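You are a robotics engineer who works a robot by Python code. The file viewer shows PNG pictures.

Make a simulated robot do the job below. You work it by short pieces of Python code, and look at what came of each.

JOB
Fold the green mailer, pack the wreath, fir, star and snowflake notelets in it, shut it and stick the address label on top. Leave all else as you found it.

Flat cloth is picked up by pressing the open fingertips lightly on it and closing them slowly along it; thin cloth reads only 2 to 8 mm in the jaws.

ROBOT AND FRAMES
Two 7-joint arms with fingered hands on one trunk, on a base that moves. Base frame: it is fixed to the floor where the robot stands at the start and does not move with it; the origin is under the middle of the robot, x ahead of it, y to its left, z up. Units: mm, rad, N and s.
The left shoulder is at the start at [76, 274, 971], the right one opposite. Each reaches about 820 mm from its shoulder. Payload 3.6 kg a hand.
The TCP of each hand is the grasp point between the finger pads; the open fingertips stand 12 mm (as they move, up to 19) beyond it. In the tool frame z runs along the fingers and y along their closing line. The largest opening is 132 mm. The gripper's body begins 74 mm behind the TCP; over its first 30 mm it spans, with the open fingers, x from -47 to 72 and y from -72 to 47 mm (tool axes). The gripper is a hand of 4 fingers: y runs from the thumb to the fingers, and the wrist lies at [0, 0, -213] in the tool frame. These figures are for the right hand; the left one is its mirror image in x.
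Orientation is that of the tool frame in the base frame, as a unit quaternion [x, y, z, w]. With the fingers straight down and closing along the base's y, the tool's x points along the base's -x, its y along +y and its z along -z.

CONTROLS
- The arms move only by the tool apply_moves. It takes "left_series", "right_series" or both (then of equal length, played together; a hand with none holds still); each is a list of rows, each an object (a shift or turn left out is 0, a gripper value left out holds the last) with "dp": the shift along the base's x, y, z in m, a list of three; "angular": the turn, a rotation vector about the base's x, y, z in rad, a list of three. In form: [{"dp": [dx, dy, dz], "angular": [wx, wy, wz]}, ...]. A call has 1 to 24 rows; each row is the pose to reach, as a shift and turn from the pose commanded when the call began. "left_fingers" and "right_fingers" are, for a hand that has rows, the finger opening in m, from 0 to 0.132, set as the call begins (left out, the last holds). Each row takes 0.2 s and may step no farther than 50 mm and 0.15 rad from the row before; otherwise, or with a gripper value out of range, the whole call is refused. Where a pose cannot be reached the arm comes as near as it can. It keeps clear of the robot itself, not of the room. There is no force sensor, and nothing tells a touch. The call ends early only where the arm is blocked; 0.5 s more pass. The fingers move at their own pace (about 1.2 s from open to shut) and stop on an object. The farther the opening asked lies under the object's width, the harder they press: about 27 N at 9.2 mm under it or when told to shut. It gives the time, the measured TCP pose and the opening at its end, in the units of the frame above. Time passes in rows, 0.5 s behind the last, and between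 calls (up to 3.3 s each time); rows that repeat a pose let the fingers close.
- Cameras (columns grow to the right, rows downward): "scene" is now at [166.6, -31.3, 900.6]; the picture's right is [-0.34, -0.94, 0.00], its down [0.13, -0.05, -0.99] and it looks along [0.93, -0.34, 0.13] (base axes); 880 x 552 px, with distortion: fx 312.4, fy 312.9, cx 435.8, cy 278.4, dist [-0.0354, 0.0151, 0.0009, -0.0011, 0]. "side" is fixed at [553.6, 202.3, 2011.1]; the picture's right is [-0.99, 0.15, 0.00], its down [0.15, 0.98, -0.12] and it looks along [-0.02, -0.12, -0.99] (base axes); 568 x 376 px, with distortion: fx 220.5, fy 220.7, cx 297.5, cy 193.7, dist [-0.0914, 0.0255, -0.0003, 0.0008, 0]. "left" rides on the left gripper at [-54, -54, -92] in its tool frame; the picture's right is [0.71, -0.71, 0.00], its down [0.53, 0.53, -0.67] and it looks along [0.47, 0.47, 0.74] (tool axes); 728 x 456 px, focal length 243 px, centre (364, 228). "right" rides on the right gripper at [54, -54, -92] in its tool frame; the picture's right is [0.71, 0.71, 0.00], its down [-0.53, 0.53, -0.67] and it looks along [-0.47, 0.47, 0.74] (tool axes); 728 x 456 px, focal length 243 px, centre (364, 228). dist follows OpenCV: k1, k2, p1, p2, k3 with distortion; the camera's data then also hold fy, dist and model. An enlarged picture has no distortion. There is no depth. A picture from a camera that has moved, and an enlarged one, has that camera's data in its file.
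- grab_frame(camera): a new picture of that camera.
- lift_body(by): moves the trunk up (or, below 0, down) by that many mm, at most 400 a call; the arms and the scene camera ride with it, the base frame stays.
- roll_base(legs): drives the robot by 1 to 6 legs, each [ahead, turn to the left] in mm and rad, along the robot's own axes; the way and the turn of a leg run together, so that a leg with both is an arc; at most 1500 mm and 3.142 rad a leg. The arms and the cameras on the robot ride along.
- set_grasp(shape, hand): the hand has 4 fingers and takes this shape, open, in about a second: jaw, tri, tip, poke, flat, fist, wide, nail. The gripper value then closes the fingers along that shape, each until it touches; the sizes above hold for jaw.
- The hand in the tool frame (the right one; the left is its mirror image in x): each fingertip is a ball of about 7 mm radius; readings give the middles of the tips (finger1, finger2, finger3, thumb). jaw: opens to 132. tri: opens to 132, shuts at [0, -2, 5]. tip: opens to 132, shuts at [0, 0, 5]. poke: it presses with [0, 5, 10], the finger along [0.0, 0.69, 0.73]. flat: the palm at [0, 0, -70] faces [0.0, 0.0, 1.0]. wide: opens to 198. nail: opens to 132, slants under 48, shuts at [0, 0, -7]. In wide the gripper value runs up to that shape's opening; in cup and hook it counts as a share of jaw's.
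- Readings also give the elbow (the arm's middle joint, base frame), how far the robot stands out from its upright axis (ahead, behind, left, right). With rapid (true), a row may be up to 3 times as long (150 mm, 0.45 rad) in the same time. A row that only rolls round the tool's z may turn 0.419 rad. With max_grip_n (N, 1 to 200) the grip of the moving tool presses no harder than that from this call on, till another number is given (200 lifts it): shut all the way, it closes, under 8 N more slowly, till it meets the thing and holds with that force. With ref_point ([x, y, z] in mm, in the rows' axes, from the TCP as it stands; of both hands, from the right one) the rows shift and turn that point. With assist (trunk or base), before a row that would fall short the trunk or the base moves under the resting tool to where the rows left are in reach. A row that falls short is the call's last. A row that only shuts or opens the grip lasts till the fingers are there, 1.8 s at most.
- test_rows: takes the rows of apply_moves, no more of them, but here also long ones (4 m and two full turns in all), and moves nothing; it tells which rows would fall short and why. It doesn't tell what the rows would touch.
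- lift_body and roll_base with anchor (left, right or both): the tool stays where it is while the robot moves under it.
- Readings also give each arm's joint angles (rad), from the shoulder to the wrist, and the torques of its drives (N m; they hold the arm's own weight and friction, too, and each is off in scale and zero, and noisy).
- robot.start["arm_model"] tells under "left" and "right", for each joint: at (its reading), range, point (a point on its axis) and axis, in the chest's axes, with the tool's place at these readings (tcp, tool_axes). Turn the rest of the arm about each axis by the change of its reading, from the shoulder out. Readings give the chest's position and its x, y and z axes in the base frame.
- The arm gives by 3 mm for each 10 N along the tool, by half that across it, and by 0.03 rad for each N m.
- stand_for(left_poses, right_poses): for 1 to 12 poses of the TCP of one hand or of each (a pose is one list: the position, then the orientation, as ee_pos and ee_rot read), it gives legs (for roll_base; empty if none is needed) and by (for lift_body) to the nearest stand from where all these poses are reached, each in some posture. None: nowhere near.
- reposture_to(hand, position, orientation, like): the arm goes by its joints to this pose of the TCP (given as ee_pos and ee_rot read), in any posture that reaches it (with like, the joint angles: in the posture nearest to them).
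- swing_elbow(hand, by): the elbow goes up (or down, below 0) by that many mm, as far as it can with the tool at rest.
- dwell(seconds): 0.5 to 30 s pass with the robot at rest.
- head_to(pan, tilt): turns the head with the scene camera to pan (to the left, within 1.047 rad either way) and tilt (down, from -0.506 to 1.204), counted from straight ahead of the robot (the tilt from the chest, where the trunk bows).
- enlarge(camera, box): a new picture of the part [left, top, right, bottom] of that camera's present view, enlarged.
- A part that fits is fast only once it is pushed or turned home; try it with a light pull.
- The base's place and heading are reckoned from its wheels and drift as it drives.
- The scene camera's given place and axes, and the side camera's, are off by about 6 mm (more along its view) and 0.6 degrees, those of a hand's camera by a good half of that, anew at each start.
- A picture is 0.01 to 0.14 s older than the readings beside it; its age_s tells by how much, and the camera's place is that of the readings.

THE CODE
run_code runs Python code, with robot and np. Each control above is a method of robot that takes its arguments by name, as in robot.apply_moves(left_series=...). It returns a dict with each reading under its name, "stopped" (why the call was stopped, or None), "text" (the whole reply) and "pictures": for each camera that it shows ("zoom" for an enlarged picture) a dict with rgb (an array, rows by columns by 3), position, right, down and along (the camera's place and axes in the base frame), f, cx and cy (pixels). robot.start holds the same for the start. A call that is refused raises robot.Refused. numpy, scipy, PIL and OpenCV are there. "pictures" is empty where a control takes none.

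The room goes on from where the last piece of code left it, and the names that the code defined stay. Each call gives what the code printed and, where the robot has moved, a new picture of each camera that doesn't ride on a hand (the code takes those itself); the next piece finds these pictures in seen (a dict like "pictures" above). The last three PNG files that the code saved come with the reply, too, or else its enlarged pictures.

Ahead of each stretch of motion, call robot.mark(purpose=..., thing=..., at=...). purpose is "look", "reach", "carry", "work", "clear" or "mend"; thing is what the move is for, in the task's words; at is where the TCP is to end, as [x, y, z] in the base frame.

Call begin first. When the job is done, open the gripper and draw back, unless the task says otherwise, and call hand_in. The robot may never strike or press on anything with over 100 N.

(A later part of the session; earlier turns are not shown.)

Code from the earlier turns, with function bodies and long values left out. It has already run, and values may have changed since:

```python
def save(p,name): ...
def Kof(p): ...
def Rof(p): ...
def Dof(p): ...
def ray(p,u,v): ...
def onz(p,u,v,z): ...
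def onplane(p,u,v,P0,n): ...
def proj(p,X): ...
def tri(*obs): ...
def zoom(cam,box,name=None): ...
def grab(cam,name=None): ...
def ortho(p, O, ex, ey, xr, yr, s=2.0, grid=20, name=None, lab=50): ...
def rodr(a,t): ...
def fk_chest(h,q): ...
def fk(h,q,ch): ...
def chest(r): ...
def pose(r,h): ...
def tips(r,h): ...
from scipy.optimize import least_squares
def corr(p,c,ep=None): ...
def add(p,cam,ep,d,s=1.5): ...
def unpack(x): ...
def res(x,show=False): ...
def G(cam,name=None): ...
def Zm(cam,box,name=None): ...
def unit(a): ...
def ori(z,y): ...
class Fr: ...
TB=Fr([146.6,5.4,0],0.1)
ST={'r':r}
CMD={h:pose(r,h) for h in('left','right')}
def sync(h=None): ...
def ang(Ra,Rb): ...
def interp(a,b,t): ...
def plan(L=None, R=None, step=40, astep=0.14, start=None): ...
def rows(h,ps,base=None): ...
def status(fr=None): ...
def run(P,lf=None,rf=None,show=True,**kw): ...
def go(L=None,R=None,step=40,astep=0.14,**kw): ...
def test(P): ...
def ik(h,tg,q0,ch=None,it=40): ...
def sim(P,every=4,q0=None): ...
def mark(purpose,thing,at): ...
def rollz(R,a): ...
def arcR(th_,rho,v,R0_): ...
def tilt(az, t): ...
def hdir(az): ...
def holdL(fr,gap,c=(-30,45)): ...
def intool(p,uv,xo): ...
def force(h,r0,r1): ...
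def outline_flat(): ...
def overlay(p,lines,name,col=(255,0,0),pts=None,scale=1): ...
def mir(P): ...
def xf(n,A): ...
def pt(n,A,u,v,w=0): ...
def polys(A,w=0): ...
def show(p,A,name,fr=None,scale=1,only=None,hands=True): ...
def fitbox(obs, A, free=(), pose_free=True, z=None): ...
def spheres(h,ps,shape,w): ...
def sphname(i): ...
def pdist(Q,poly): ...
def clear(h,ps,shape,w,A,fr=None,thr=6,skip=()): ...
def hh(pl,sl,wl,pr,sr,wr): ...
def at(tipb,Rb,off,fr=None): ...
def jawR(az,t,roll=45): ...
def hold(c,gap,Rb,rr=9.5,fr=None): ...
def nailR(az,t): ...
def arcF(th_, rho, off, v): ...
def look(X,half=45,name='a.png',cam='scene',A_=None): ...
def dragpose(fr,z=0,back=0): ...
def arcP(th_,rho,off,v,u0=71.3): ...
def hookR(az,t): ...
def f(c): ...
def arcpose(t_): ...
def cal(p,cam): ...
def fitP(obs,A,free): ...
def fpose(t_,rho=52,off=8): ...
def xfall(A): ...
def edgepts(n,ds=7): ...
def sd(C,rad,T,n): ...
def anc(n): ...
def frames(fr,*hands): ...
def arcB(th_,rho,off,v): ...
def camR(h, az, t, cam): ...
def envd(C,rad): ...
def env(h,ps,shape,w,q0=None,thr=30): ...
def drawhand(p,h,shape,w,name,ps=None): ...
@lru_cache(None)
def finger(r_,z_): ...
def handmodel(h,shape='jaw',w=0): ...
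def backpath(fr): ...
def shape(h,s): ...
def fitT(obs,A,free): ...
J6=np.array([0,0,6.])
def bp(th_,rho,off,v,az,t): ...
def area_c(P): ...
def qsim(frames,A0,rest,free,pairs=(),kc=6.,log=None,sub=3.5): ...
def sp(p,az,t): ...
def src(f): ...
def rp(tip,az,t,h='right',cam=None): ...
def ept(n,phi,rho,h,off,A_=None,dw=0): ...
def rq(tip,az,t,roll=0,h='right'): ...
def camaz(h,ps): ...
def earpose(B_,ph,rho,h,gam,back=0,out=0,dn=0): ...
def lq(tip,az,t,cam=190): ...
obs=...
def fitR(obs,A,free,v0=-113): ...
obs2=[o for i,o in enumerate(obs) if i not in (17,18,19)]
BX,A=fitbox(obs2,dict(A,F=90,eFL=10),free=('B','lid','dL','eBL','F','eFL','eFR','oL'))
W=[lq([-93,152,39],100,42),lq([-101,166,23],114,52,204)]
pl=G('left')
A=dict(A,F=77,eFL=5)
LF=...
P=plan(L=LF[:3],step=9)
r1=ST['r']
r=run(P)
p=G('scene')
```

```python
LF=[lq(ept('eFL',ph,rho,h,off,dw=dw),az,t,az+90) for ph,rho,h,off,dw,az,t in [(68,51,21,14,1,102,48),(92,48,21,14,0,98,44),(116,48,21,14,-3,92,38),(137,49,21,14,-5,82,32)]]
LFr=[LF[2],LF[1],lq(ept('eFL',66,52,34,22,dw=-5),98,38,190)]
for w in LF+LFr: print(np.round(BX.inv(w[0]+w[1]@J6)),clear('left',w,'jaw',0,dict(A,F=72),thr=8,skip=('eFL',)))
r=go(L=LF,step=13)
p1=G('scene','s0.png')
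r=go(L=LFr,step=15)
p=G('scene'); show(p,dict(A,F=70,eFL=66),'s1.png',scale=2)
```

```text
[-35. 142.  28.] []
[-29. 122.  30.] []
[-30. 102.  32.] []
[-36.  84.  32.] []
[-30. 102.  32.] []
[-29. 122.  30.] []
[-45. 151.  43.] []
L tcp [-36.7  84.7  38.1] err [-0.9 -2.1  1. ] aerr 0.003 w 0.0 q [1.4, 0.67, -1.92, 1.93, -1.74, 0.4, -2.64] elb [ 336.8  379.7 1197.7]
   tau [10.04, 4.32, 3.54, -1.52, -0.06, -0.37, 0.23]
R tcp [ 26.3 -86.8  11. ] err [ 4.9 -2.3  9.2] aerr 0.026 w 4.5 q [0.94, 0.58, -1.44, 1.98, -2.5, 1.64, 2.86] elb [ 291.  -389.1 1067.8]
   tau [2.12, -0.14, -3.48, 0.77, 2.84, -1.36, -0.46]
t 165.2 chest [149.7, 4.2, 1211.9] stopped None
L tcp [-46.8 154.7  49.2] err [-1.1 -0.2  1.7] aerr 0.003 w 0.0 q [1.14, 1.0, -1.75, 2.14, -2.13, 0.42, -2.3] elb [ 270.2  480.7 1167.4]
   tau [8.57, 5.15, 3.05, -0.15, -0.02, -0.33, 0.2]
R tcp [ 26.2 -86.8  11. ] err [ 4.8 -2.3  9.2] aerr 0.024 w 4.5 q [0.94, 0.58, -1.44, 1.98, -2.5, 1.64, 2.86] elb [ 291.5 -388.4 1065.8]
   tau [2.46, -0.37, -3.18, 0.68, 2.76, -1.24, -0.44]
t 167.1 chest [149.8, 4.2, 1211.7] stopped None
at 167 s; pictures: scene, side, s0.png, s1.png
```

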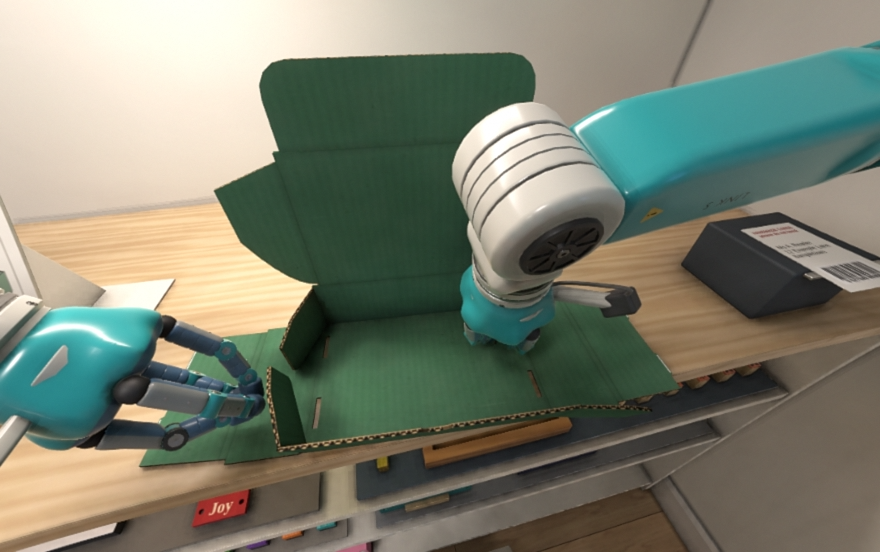

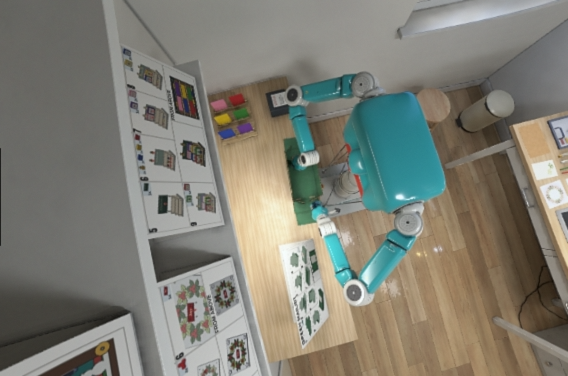

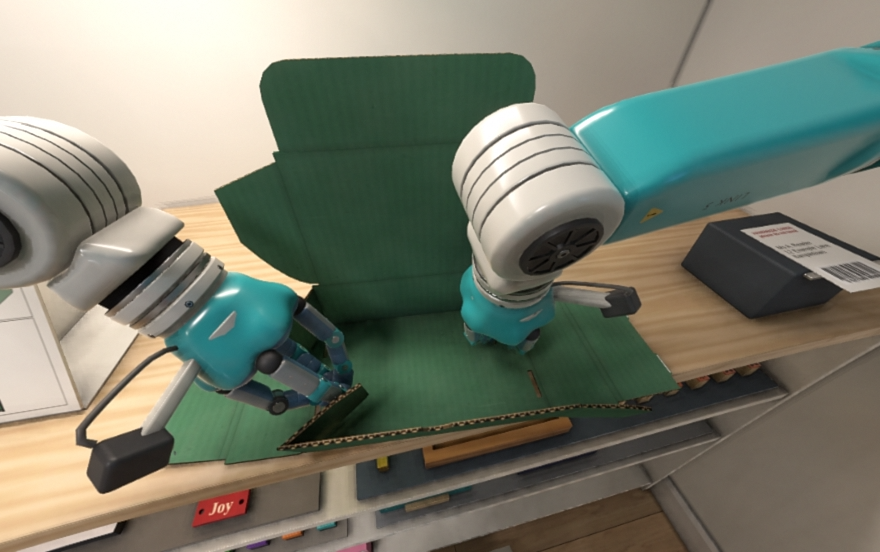

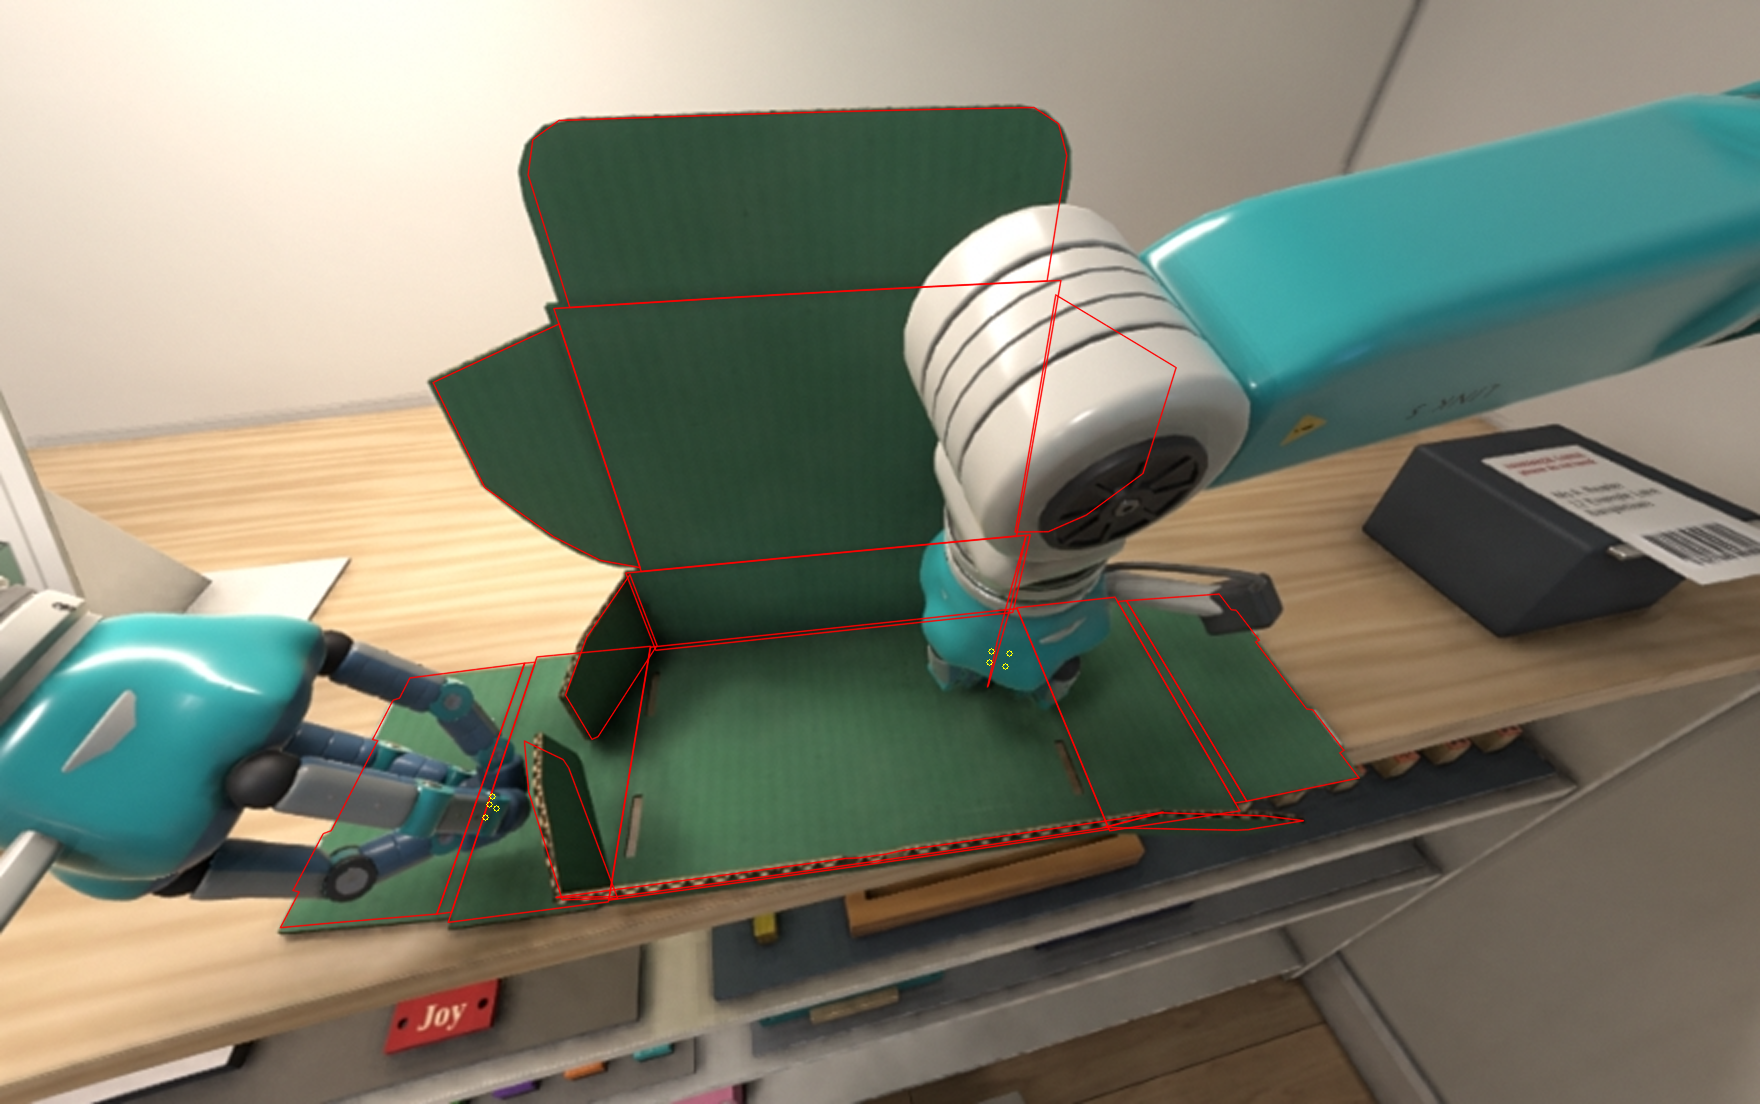

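```python
A=dict(A,F=70,eFL=71,B=90.5,lid=-2)
def ftip(h,R,w,which=None):
    rr=w/2+6.6; T=np.array([[rr,0,5.2],[0,rr,5.2],[-rr,0,5.2],[0,-rr,5.2]]); 
    return T[(T@R.T)[:,2].argmin()] if which is None else T[np.argmax(T@R.T@np.array(which,float))]
Rq=camR('left',48,14,hdir(182)); off=ftip('left',Rq,60); print(off,np.round(Rq@off))
piv=np.array([27,-88,0.])
def rotp(X,deg): a=np.radians(deg); Q=np.array([[np.cos(a),-np.sin(a),0],[np.sin(a),np.cos(a),0],[0,0,1]]); return Q@(np.array(X,float)-piv)+piv
c0=np.array([66.3+5.8,222,2.3])
Wy=[lq([-15,185,62],85,28,186),at([82,222,26],Rq,off),at(c0+[8,0,0],Rq,off)]
Wp=[at(rotp(c0,d),Rq,off) for d in (0,3.5,7.3)]
P=plan(L=Wy+Wp,step=[30,30,10,8,8,8])
for i,w in enumerate(P['left']): print(i,np.round(BX.inv(w[0])),clear('left',w,'jaw',min(60,22*(i+1)),A,thr=6))
env('left',P['left'],'jaw',60,thr=60)
```

```text
[36.6  0.   5.2] [ 24.  25. -14.]
0 [-30. 171.  57.] []
1 [-15. 188.  67.] []
2 [ 10. 191.  58.] []
3 [ 34. 194.  49.] []
4 [ 58. 197.  40.] []
5 [ 58. 197.  32.] []
6 [ 57. 197.  24.] ['table:f311 6']
7 [ 56. 197.  16.] ['iL:th11 2', 'table:f311 -2']
8 [ 48. 197.  16.] ['oL:f211 3', 'iL:f311 -2', 'table:f311 -2']
9 [ 42. 198.  16.] ['oL:f211 3', 'sL:f211 5', 'iL:f311 -7', 'table:f311 -2']
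10 [ 36. 199.  16.] ['oL:f211 3', 'sL:f211 5', 'iL:f311 -7', 'table:f311 -2']
11 [ 29. 200.  16.] ['oL:f211 3', 'sL:f211 4', 'iL:f311 -7', 'table:f311 -2']
12 [ 22. 200.  16.] ['oL:f211 3', 'sL:f211 4', 'iL:f311 -7', 'table:f311 -2']
13 [ 15. 200.  16.] ['oL:f211 3', 'sL:f211 4', 'iL:f311 -7', 'table:f311 -2']
14 [  9. 201.  16.] ['oL:f211 3', 'sL:f211 4', 'iL:f311 -7', 'table:f311 -2']
left ik err 0.2 joint margins [1.46, 1.09, 0.59, 0.43, 1.09, 1.01, 0.0] {'table': '-2@7 f311', 'card': '38@7 arm0'}
at 167 s; pictures: none, as the robot has not moved
```

```python
Rq=camR('left',86,17,hdir(225)); off=ftip('left',Rq,60); print(off,np.round(Rq@off))
Wy=[lq([-15,185,62],92,29,205),at([84,222,28],Rq,off),at(c0+[8,0,0],Rq,off)]
Wp=[at(rotp(c0,d),Rq,off) for d in (0,3.5,7.3)]
P=plan(L=Wy+Wp,step=[30,30,10,8,8,8])
for i,w in enumerate(P['left']): print(i,np.round(BX.inv(w[0])),clear('left',w,'jaw',min(60,22*(i+1)),A,thr=8))
env('left',P['left'],'jaw',60,thr=60)
test(P)
```

```text
[36.6  0.   5.2] [  1.  33. -16.]
0 [-35. 166.  54.] []
1 [-25. 177.  61.] []
2 [-15. 188.  67.] []
3 [ 10. 188.  61.] []
4 [ 34. 188.  55.] []
5 [ 59. 188.  50.] []
6 [ 83. 189.  44.] ['dL:f15 5']
7 [ 82. 189.  35.] ['dL:f15 7']
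8 [ 81. 189.  27.] ['table:f311 6']
9 [ 80. 189.  18.] ['sL:th11 5', 'iL:th11 5', 'table:f311 -2']
10 [ 72. 189.  18.] ['sL:th11 5', 'iL:f311 -2', 'table:f311 -2']
11 [ 65. 189.  18.] ['sL:th11 5', 'iL:f311 -7', 'table:f311 -2']
12 [ 59. 190.  18.] ['sL:th11 6', 'iL:f311 -7', 'table:f311 -2']
13 [ 52. 191.  18.] ['sL:th11 6', 'iL:f311 -7', 'table:f311 -2']
14 [ 46. 191.  18.] ['sL:th11 6', 'iL:f311 -7', 'table:f311 -2']
15 [ 39. 191.  18.] ['sL:th11 6', 'iL:f311 -7', 'table:f311 -2']
16 [ 32. 192.  18.] ['sL:f211 5', 'iL:f311 -7', 'table:f311 -2']
left ik err 0.2 joint margins [1.56, 1.12, 0.67, 0.4, 0.9, 1.24, 0.62] {'table': '-2@9 f311', 'card': '32@9 wrist'}
every row is in reach
left fingertips at the last pose, as now bent (base frame): [[528.0, 174.0, 819.0], [532.0, 180.0, 818.0], [528.0, 185.0, 814.0], [524.0, 180.0, 817.0]]
at 167 s; pictures: scene, side
```

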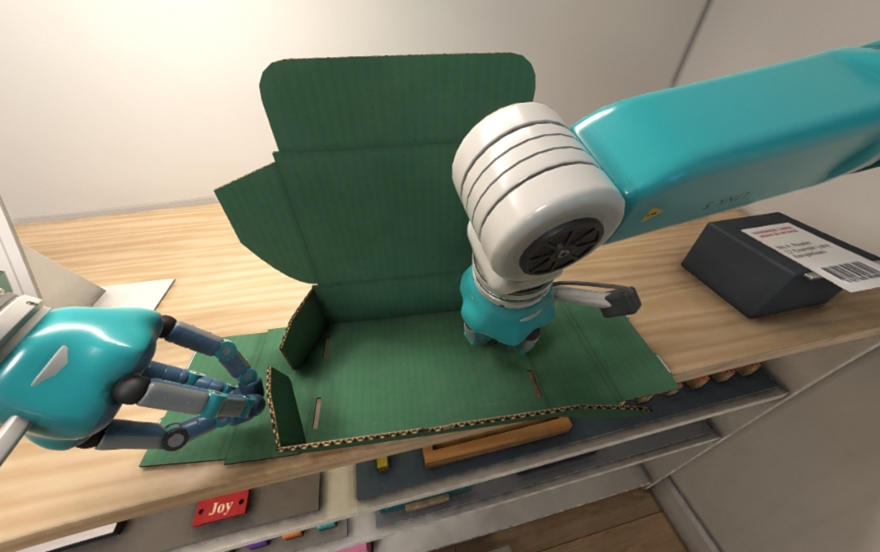

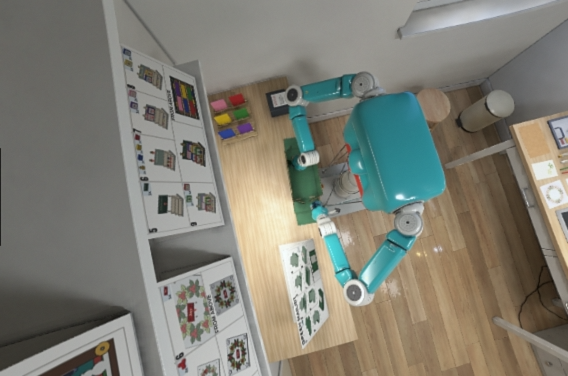

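```python
c0=np.array([66+5.8,230,2.3])
Wy=[lq([-15,190,62],92,29,205),at([84,230,28],Rq,off),at(c0+[8,0,0],Rq,off)]
Wp=[at(rotp(c0,d),Rq,off) for d in (0,3.5,7.2)]
Rhold=CMD['right']; Rlight=(Rhold[0]+[0,0,5],Rhold[1])
mark('mend','turn the mailer back over the table edge',Wp[-1][0])
r=go(L=Wy,R=[None,None,Rlight],step=[30,30,10],lf=60,show=False)
r1=r
r=go(L=Wp,step=8)
print(force('left',r1,r))
p=G('scene','s0.png')
```

```text
L tcp [ 32.  199.   20.5] err [ 1.  -0.6  2.5] aerr 0.008 w 60.0 q [1.39, 0.81, -1.88, 1.79, -1.58, 0.66, -2.06] elb [ 324.   416.  1206.7]
   tau [9.22, 5.3, 1.82, -0.84, 0.29, 0.33, 0.35]
R tcp [ 22.2 -84.7  11.7] err [ 0.9 -0.3  4.9] aerr 0.014 w 4.5 q [0.94, 0.58, -1.44, 2.0, -2.49, 1.64, 2.85] elb [ 290.8 -387.5 1062.5]
   tau [8.24, 3.34, 0.8, 0.32, 1.03, -0.27, 0.01]
t 171.2 chest [150.6, 4.7, 1210.9] stopped None
[ 3.8 -1.8  0.3]
at 171 s; pictures: scene, side, s0.png
```

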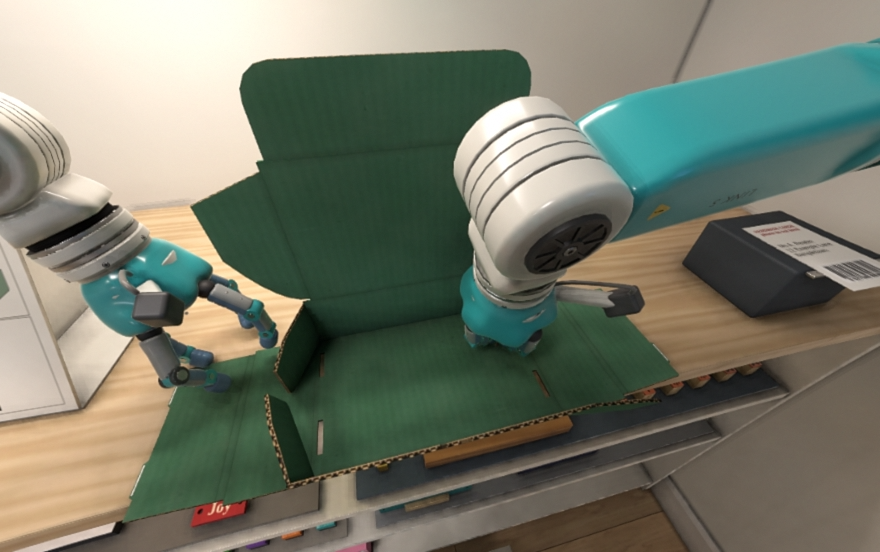

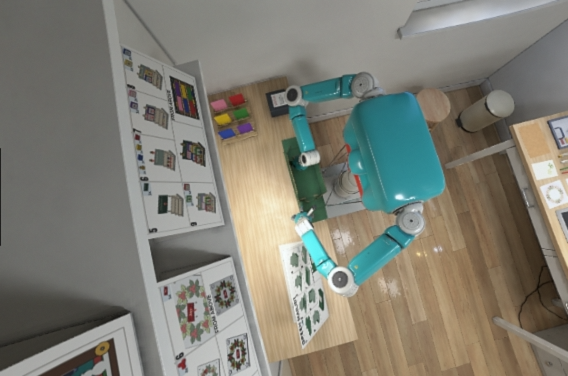

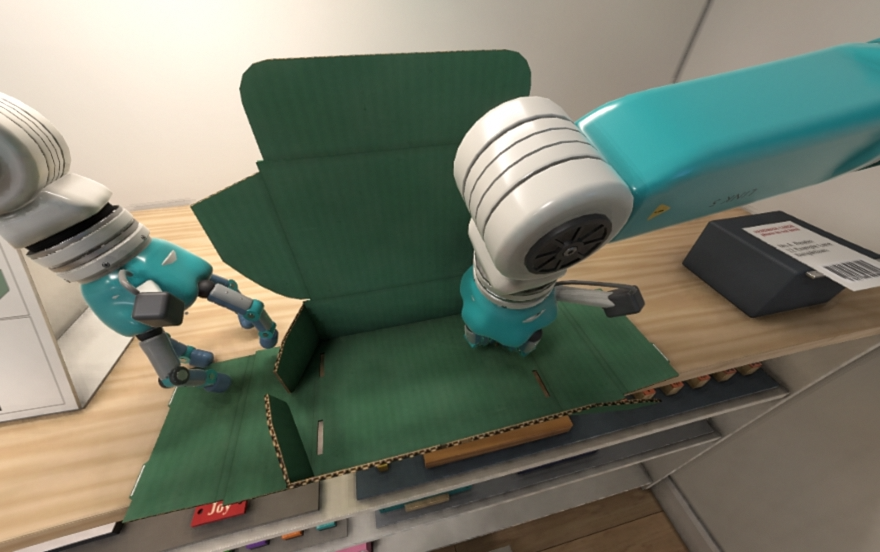

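```python
Z1=Zm('scene',[110,400,340,545],'z1.png')
Z2=Zm('scene',[520,320,700,433],'z2.png')
Z3=Zm('scene',[180,150,440,400],'z3.png')
pl=G('left')
```

```text
at 171 s; pictures: z1.png, z2.png, z3.png
```

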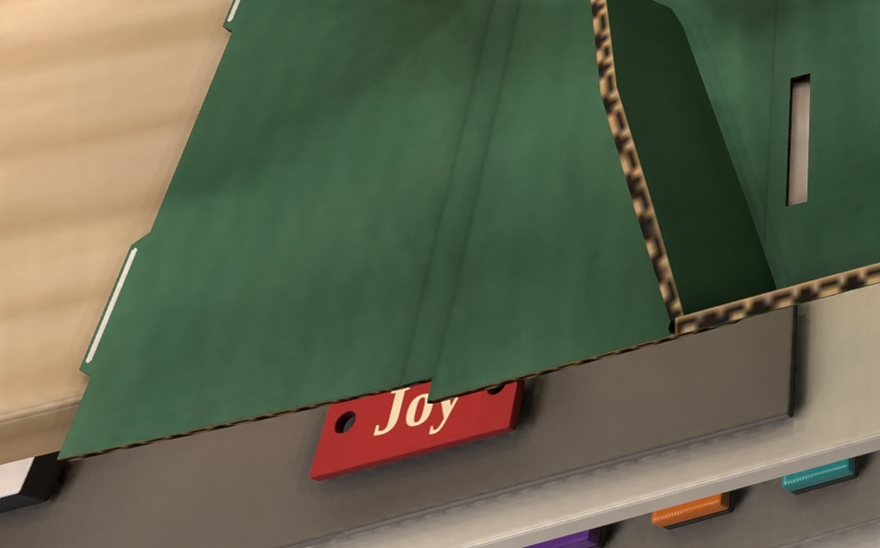

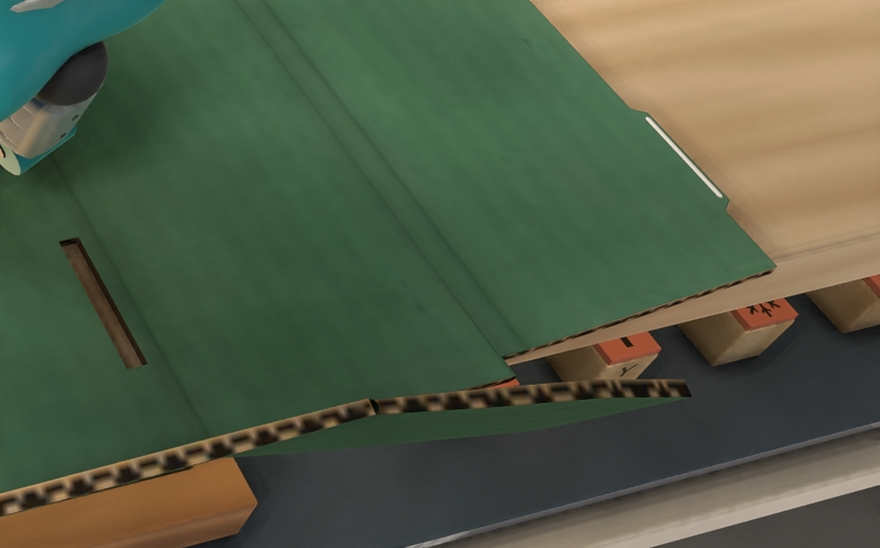

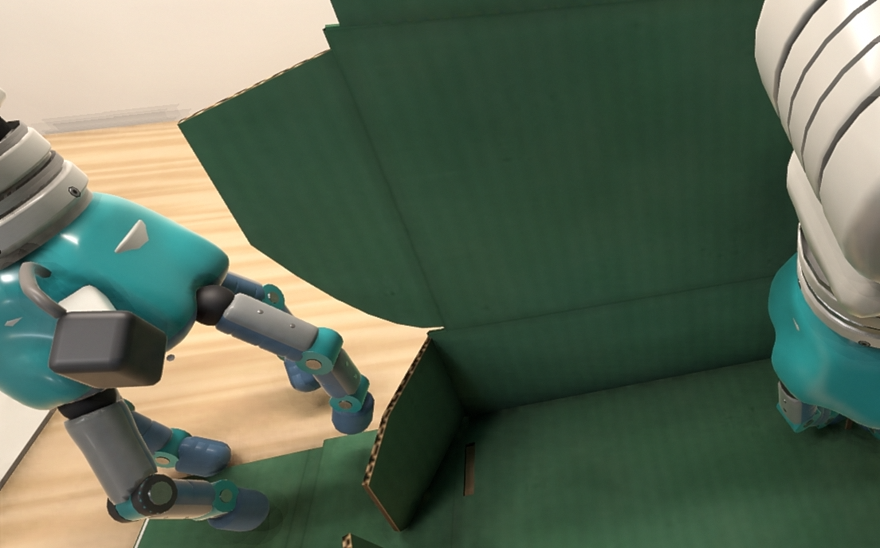

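```python
obs=[(Z1,(798,140),'base',(-37.8,106.5,0)),(Z1,(58,458),'iL',(-65,247.4,0)),(Z1,(428,400),'oL',(-72,178.7,0)),(Z1,(132,244),'iL',(-25,250.4,0)),(Z1,(80,370),'iL',(-50,250.4,0)),(Z1,(224,24),'iL',(25,250.4,0)),(Z1,(676,318),'F',(-136,110,0)),(Z1,(618,92),'eFL',(-131.2,151.6,0)),
(Z2,(103,302),'base',(-37.8,-106.5,0)),(Z2,(776,266),'iR',(-65,-247.4,0)),(Z2,(728,198),'iR',(-50,-250.4,0)),(Z2,(647,112),'iR',(-25,-250.4,0)),(Z2,(370,399),'F',(-136,-110,0)),(Z2,(685,381),'eFR',(-117.9,-176.7,0)),
(Z3,(325,28),'lid',(273,102,0)),(Z3,(179,124),'dL',(248,157,0)),(Z3,(429,333),'B',(136.3,110,0)),(Z3,(469,470),'base',(37.8,106.5,0)),(Z3,(325,439),'oL',(72,178.7,0)),(Z3,(400,530),'eBL',(78,176.7,0)),(Z3,(369,486),'eBL',(117.9,176.7,0))]
BXn,An=fitbox(obs,A,free=('B','lid','dL','eBL','F','eFL','eFR','oL'))
BX,A=BXn,An
print(TB.inv(BX.O),np.degrees(BX.th-TB.th))
for X_ in [(-72,165,0),(-68,190,0),(-66,230,0),(-72,-165,0)]: print(X_,277-TB.inv(BX(np.array(X_,float)))[0])
show(pl,A,'l1.png',scale=2)
show(Z3,A,'z3.png')
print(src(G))
print(BX.inv(tips(r,'left')))
```

```text
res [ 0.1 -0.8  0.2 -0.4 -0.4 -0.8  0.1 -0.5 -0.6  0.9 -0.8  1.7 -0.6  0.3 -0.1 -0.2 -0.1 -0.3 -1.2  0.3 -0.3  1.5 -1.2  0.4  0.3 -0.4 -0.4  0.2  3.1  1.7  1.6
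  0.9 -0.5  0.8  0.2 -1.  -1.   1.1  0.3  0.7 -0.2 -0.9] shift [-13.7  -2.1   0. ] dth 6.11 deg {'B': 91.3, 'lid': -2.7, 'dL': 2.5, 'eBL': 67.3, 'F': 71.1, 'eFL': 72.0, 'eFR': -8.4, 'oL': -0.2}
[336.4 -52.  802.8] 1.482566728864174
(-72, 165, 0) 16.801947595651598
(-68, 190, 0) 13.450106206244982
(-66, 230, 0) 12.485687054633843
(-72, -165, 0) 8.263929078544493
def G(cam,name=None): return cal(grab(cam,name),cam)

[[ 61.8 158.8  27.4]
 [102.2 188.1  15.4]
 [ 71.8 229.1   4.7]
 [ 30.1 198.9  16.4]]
at 171 s; pictures: l1.png, z3.png
```

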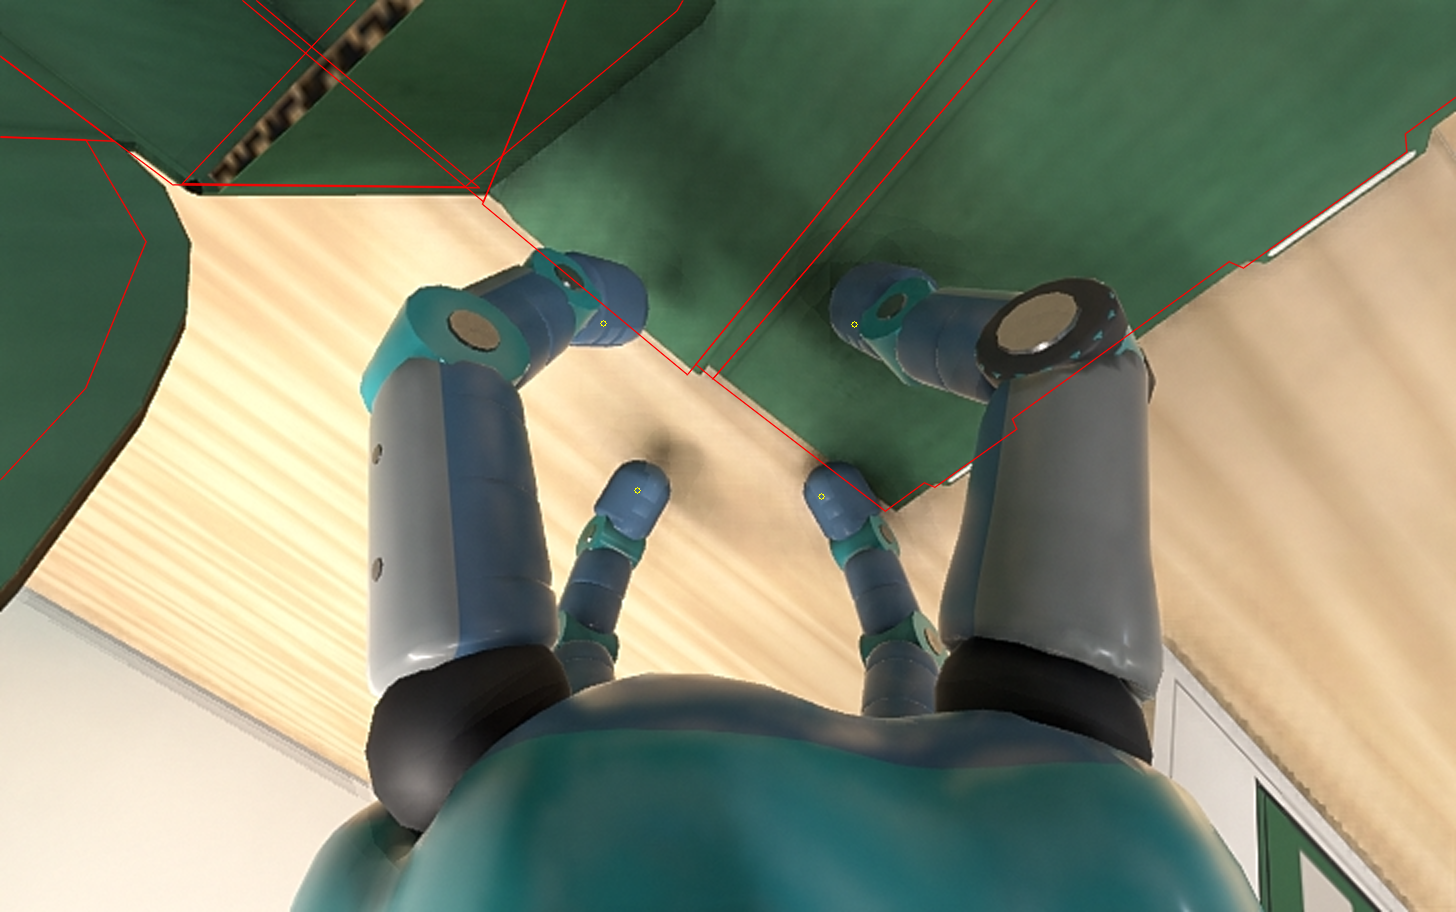

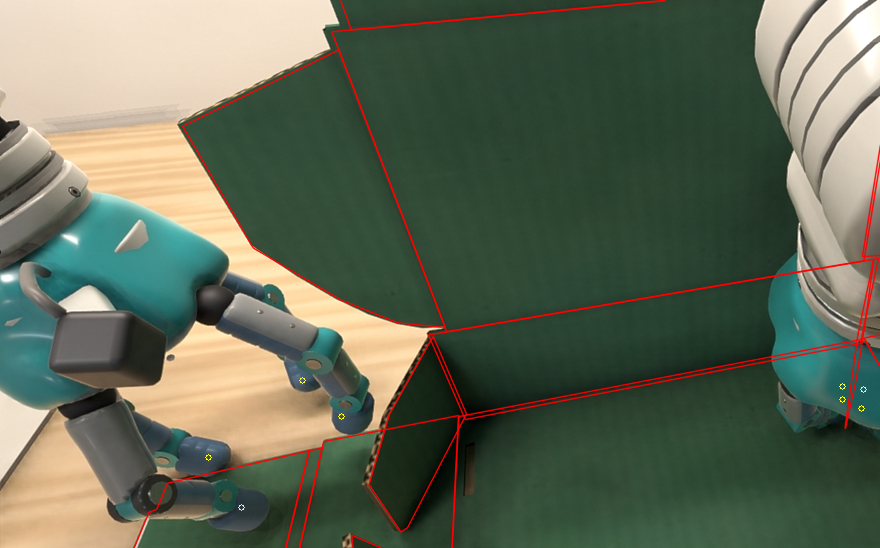

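```python
obsL=[(pl,(698/2,373/2),'oL',(72,178.7,0)),(pl,(893/2,513/2),'iL',(65,247.4,0)),(pl,(1266/2,262/2),'iL',(-25,250.4,0)),(pl,(1424/2,151/2),'iL',(-50,250.4,0)),(pl,(488/2,192/2),'B',(72.5,110,-3)),(pl,(200/2,194/2),'B',(136.3,110,-3)),(pl,(945/2,488/2),'iL',(50,250.4,0))]
def fit3(obs,A):
    def f(x): return np.ravel([(proj(p,BX(pt(n,A,*X)+x))-uv)*130/p['f'] for p,uv,n,X in obs])
    s=least_squares(f,np.zeros(3)); print('offset',s.x,'res',s.fun); return s.x
fit3(obsL,A); fit3(obsL[:4]+obsL[6:],A)
Zt=look(tips(r,'left')[3],25,'z1.png'); overlay(Zt,[],'z1.png',pts=tips(r,'left'))
```

```text
offset [-2.7  2.5 -1.2] res [ 0.6 -0.4  1.1 -1.4 -1.4  0.5  0.7 -0.9 -0.5  0.8 -0.4  1.3  0.6 -1.1]
offset [-2.1  2.2 -0.1] res [-0.2  0.2  0.6 -0.7 -1.5  1.1  1.  -0.5  0.1 -0.4]
at 171 s; pictures: z1.png
```

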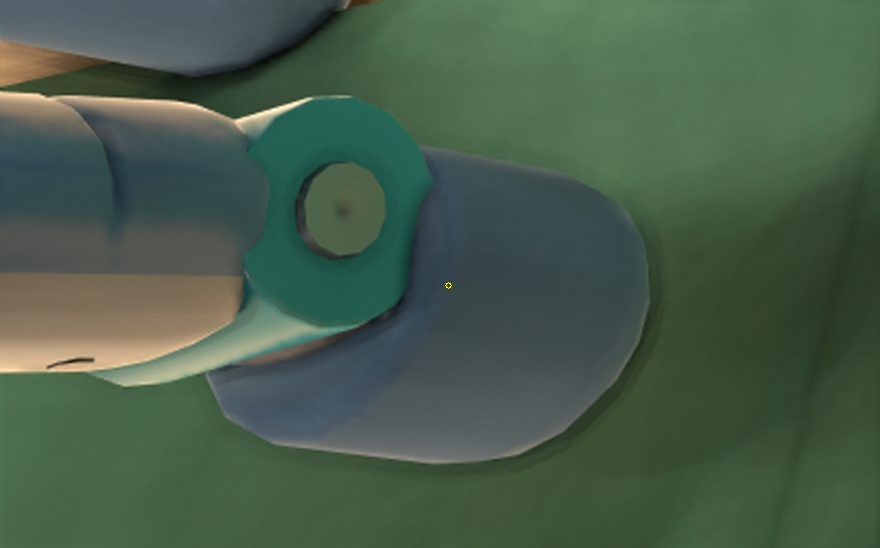

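```python
DV=np.array([-0.5,2.7,0])
BL=Fr(BX(DV),BX.th)
def lq(tip,az,t,cam=190): return at(tip,camR('left',az,t,hdir(cam)),J6,BL)
A=dict(A,B=90.5,lid=-2,oL=0)
E2=[lq(ept('eBL',ph,rho,h,off),az,t,cam) for ph,rho,h,off,az,t,cam in [(62,50,34,28,96,34,222),(92,48,30,15,100,40,218),(118,48,30,15,112,38,220),(140,49,30,14,130,37,226),(156,50,30,13,146,37,232),(168,50,30,12,156,38,238)]]
up=(CMD['left'][0]+BX.R@[2,4,30],CMD['left'][1])
P=plan(L=[up]+E2,step=[15,15,16,16,14,10,8])
print(len(P['left']))
env('left',P['left'],'jaw',0,thr=60)
Rp=pose(ST['r'],'right')
print(min((int(hh(w,'jaw',0,Rp,'jaw',4).split()[-1]),i) for i,w in enumerate(P['left'])))
ws=[max(0,60-20*(i+1)) for i in range(len(P['left']))]
fs=frames(BL,('left',P['left'],'jaw',ws))
hist,rest=qsim(fs,A,dict(A),['lid','dL','eBL','eFL'],log=1)
```

```text
18
left ik err 0.2 joint margins [1.54, 0.85, 0.69, 0.42, 0.01, 0.67, 0.92] {'table': '17@0 f311', 'card': '49@0 wrist'}
(44, 17)
0 {'lid': -2, 'dL': 2, 'eBL': 67, 'eFL': 72} []
1 {'lid': -2, 'dL': 2, 'eBL': 67, 'eFL': 72} []
2 {'lid': -2, 'dL': 2, 'eBL': 67, 'eFL': 72} []
3 {'lid': -2, 'dL': 2, 'eBL': 67, 'eFL': 72} []
4 {'lid': -2, 'dL': 2, 'eBL': 67, 'eFL': 72} []
5 {'lid': -2, 'dL': 2, 'eBL': 67, 'eFL': 72} []
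6 {'lid': -2, 'dL': 2, 'eBL': 67, 'eFL': 72} []
7 {'lid': -2, 'dL': 2, 'eBL': 67, 'eFL': 72} []
8 {'lid': -2, 'dL': 2, 'eBL': 80, 'eFL': 72} ['eBL:f18 0.3']
9 {'lid': -2, 'dL': 2, 'eBL': 92, 'eFL': 72} ['eBL:f19 0.7']
10 {'lid': -2, 'dL': 2, 'eBL': 105, 'eFL': 75} ['eFL:th6 0.2', 'eBL:f19 1.1']
11 {'lid': -2, 'dL': 2, 'eBL': 117, 'eFL': 91} ['eFL:th7 0.7', 'eBL:f19 1.1']
12 {'lid': -2, 'dL': 2, 'eBL': 128, 'eFL': 100} ['eFL:th6 0.7', 'eBL:f110 1.0']
13 {'lid': -2, 'dL': 2, 'eBL': 140, 'eFL': 110} ['eFL:th5 0.9', 'eBL:f29 2.2']
14 {'lid': -2, 'dL': 2, 'eBL': 150, 'eFL': 115} ['eFL:th4 1.1', 'eBL:f29 3.0']
15 {'lid': -2, 'dL': 2, 'eBL': 159, 'eFL': 119} ['eFL:th2 1.2', 'eBL:f29 2.6']
16 {'lid': -2, 'dL': 2, 'eBL': 166, 'eFL': 118} ['eFL:th1 2.8', 'eBL:f29 2.4']
17 {'lid': -2, 'dL': 2, 'eBL': 173, 'eFL': 80} ['eBL:f29 2.2']
at 171 s; pictures: none, as the robot has not moved
```

```python
E2=[lq(ept('eBL',ph,rho,h,off),az,t,cam) for ph,rho,h,off,az,t,cam in [(62,46,36,28,96,30,222),(92,44,35,15,100,33,218),(116,46,35,15,108,29,220),(138,50,35,15,132,28,226),(154,52,35,13,152,31,232),(165,52,35,12,166,34,240)]]
P=plan(L=[up]+E2,step=[18,18,16,16,14,10,8])
print(len(P['left']))
env('left',P['left'],'jaw',0,thr=60)
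print(min((int(hh(w,'jaw',0,Rp,'jaw',4).split()[-1]),i) for i,w in enumerate(P['left'])))
ws=[max(0,60-20*(i+1)) for i in range(len(P['left']))]
fs=frames(BL,('left',P['left'],'jaw',ws))
hist,rest=qsim(fs[5:],A,dict(A),['lid','dL','eBL','eFL'],log=1)
sim(P,4)
```

```text
16
left ik err 0.1 joint margins [1.54, 0.78, 0.69, 0.45, 0.14, 0.54, 0.92] {'table': '22@0 f311', 'card': '50@0 wrist'}
(30, 15)
0 {'lid': -2, 'dL': 2, 'eBL': 67, 'eFL': 72} []
1 {'lid': -2, 'dL': 2, 'eBL': 82, 'eFL': 72} ['eBL:f18 0.5']
2 {'lid': -2, 'dL': 2, 'eBL': 95, 'eFL': 72} ['eBL:f18 0.9']
3 {'lid': -2, 'dL': 2, 'eBL': 107, 'eFL': 72} ['eBL:f18 0.6']
4 {'lid': -2, 'dL': 2, 'eBL': 117, 'eFL': 72} ['eBL:f19 1.4']
5 {'lid': -2, 'dL': 2, 'eBL': 128, 'eFL': 72} ['eBL:f19 1.7']
6 {'lid': -2, 'dL': 2, 'eBL': 139, 'eFL': 72} ['eBL:f29 1.6']
7 {'lid': -2, 'dL': 2, 'eBL': 149, 'eFL': 72} ['eBL:f28 1.9']
8 {'lid': -2, 'dL': 2, 'eBL': 158, 'eFL': 72} ['eBL:f28 1.9']
9 {'lid': -2, 'dL': 2, 'eBL': 164, 'eFL': 72} ['eBL:f29 1.6']
10 {'lid': -2, 'dL': 2, 'eBL': 169, 'eFL': 72} ['eBL:f29 2.1']
l 0 tcp [398.3 147.5 835.8] e 0.0 [1.41, 0.84, -1.87, 1.81, -1.55, 0.68, -2.08] elb [ 318.6  423.3 1212.5] wr [ 407.6  209.2 1039.3]
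l 4 tcp [374.9 111.  842.3] e 0.0 [1.32, 0.89, -1.85, 1.97, -1.92, 0.45, -1.79] elb [ 304.6  444.9 1195.5] wr [ 361.1  216.7 1026.6]
l 8 tcp [356.9  67.6 841. ] e 0.0 [1.21, 0.8, -1.72, 2.03, -2.27, 0.63, -1.52] elb [ 306.9  429.3 1157.1] wr [ 328.   173.4 1023.6]
l 12 tcp [363.   29.1 841.2] e 0.0 [1.13, 0.55, -1.62, 2.05, -2.61, 1.17, -1.07] elb [ 318.4  365.6 1107.8] wr [ 279.    90.5 1026.9]
l 15 tcp [376.9  15.4 841.1] e 0.0 [1.1, 0.38, -1.6, 1.96, -2.72, 1.47, -0.86] elb [ 317.6  317.7 1082.3] wr [ 260.7   41.4 1017.6]
at 171 s; pictures: none, as the robot has not moved
```

```python
Rhold2=(Rhold[0]+[0,0,-1],Rhold[1])
mark('work','left back ear of the mailer',E2[-1][0])
r=go(L=[up]+E2,R=[Rhold2],step=[18,18,16,16,14,10,8],lf=0)
p=G('scene'); show(p,dict(A,eBL=168),'s1.png',scale=2)
pl=G('left'); show(pl,dict(A,eBL=168),'l1.png',scale=2,fr=BL,only=('B','eBL','base'))
```

```text
L tcp [41.2 64.2 39.8] err [-1.  -2.2  1.5] aerr 0.004 w 0.1 q [1.1, 0.38, -1.6, 1.96, -2.73, 1.48, -0.87] elb [ 319.1  314.7 1082.2]
   tau [9.74, 3.62, 4.11, 0.05, -0.47, -0.01, 0.21]
R tcp [ 27.2 -85.7  11.4] err [ 1.1 -0.1 10.6] aerr 0.016 w 4.1 q [0.94, 0.58, -1.44, 2.0, -2.5, 1.64, 2.85] elb [ 289.7 -390.  1063.7]
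   tau [3.03, 2.2, -3.36, -1.21, 2.05, -0.7, -0.01]
t 175.2 chest [150.1, 5.0, 1211.7] stopped None
at 175 s; pictures: scene, side, s1.png, l1.png
```

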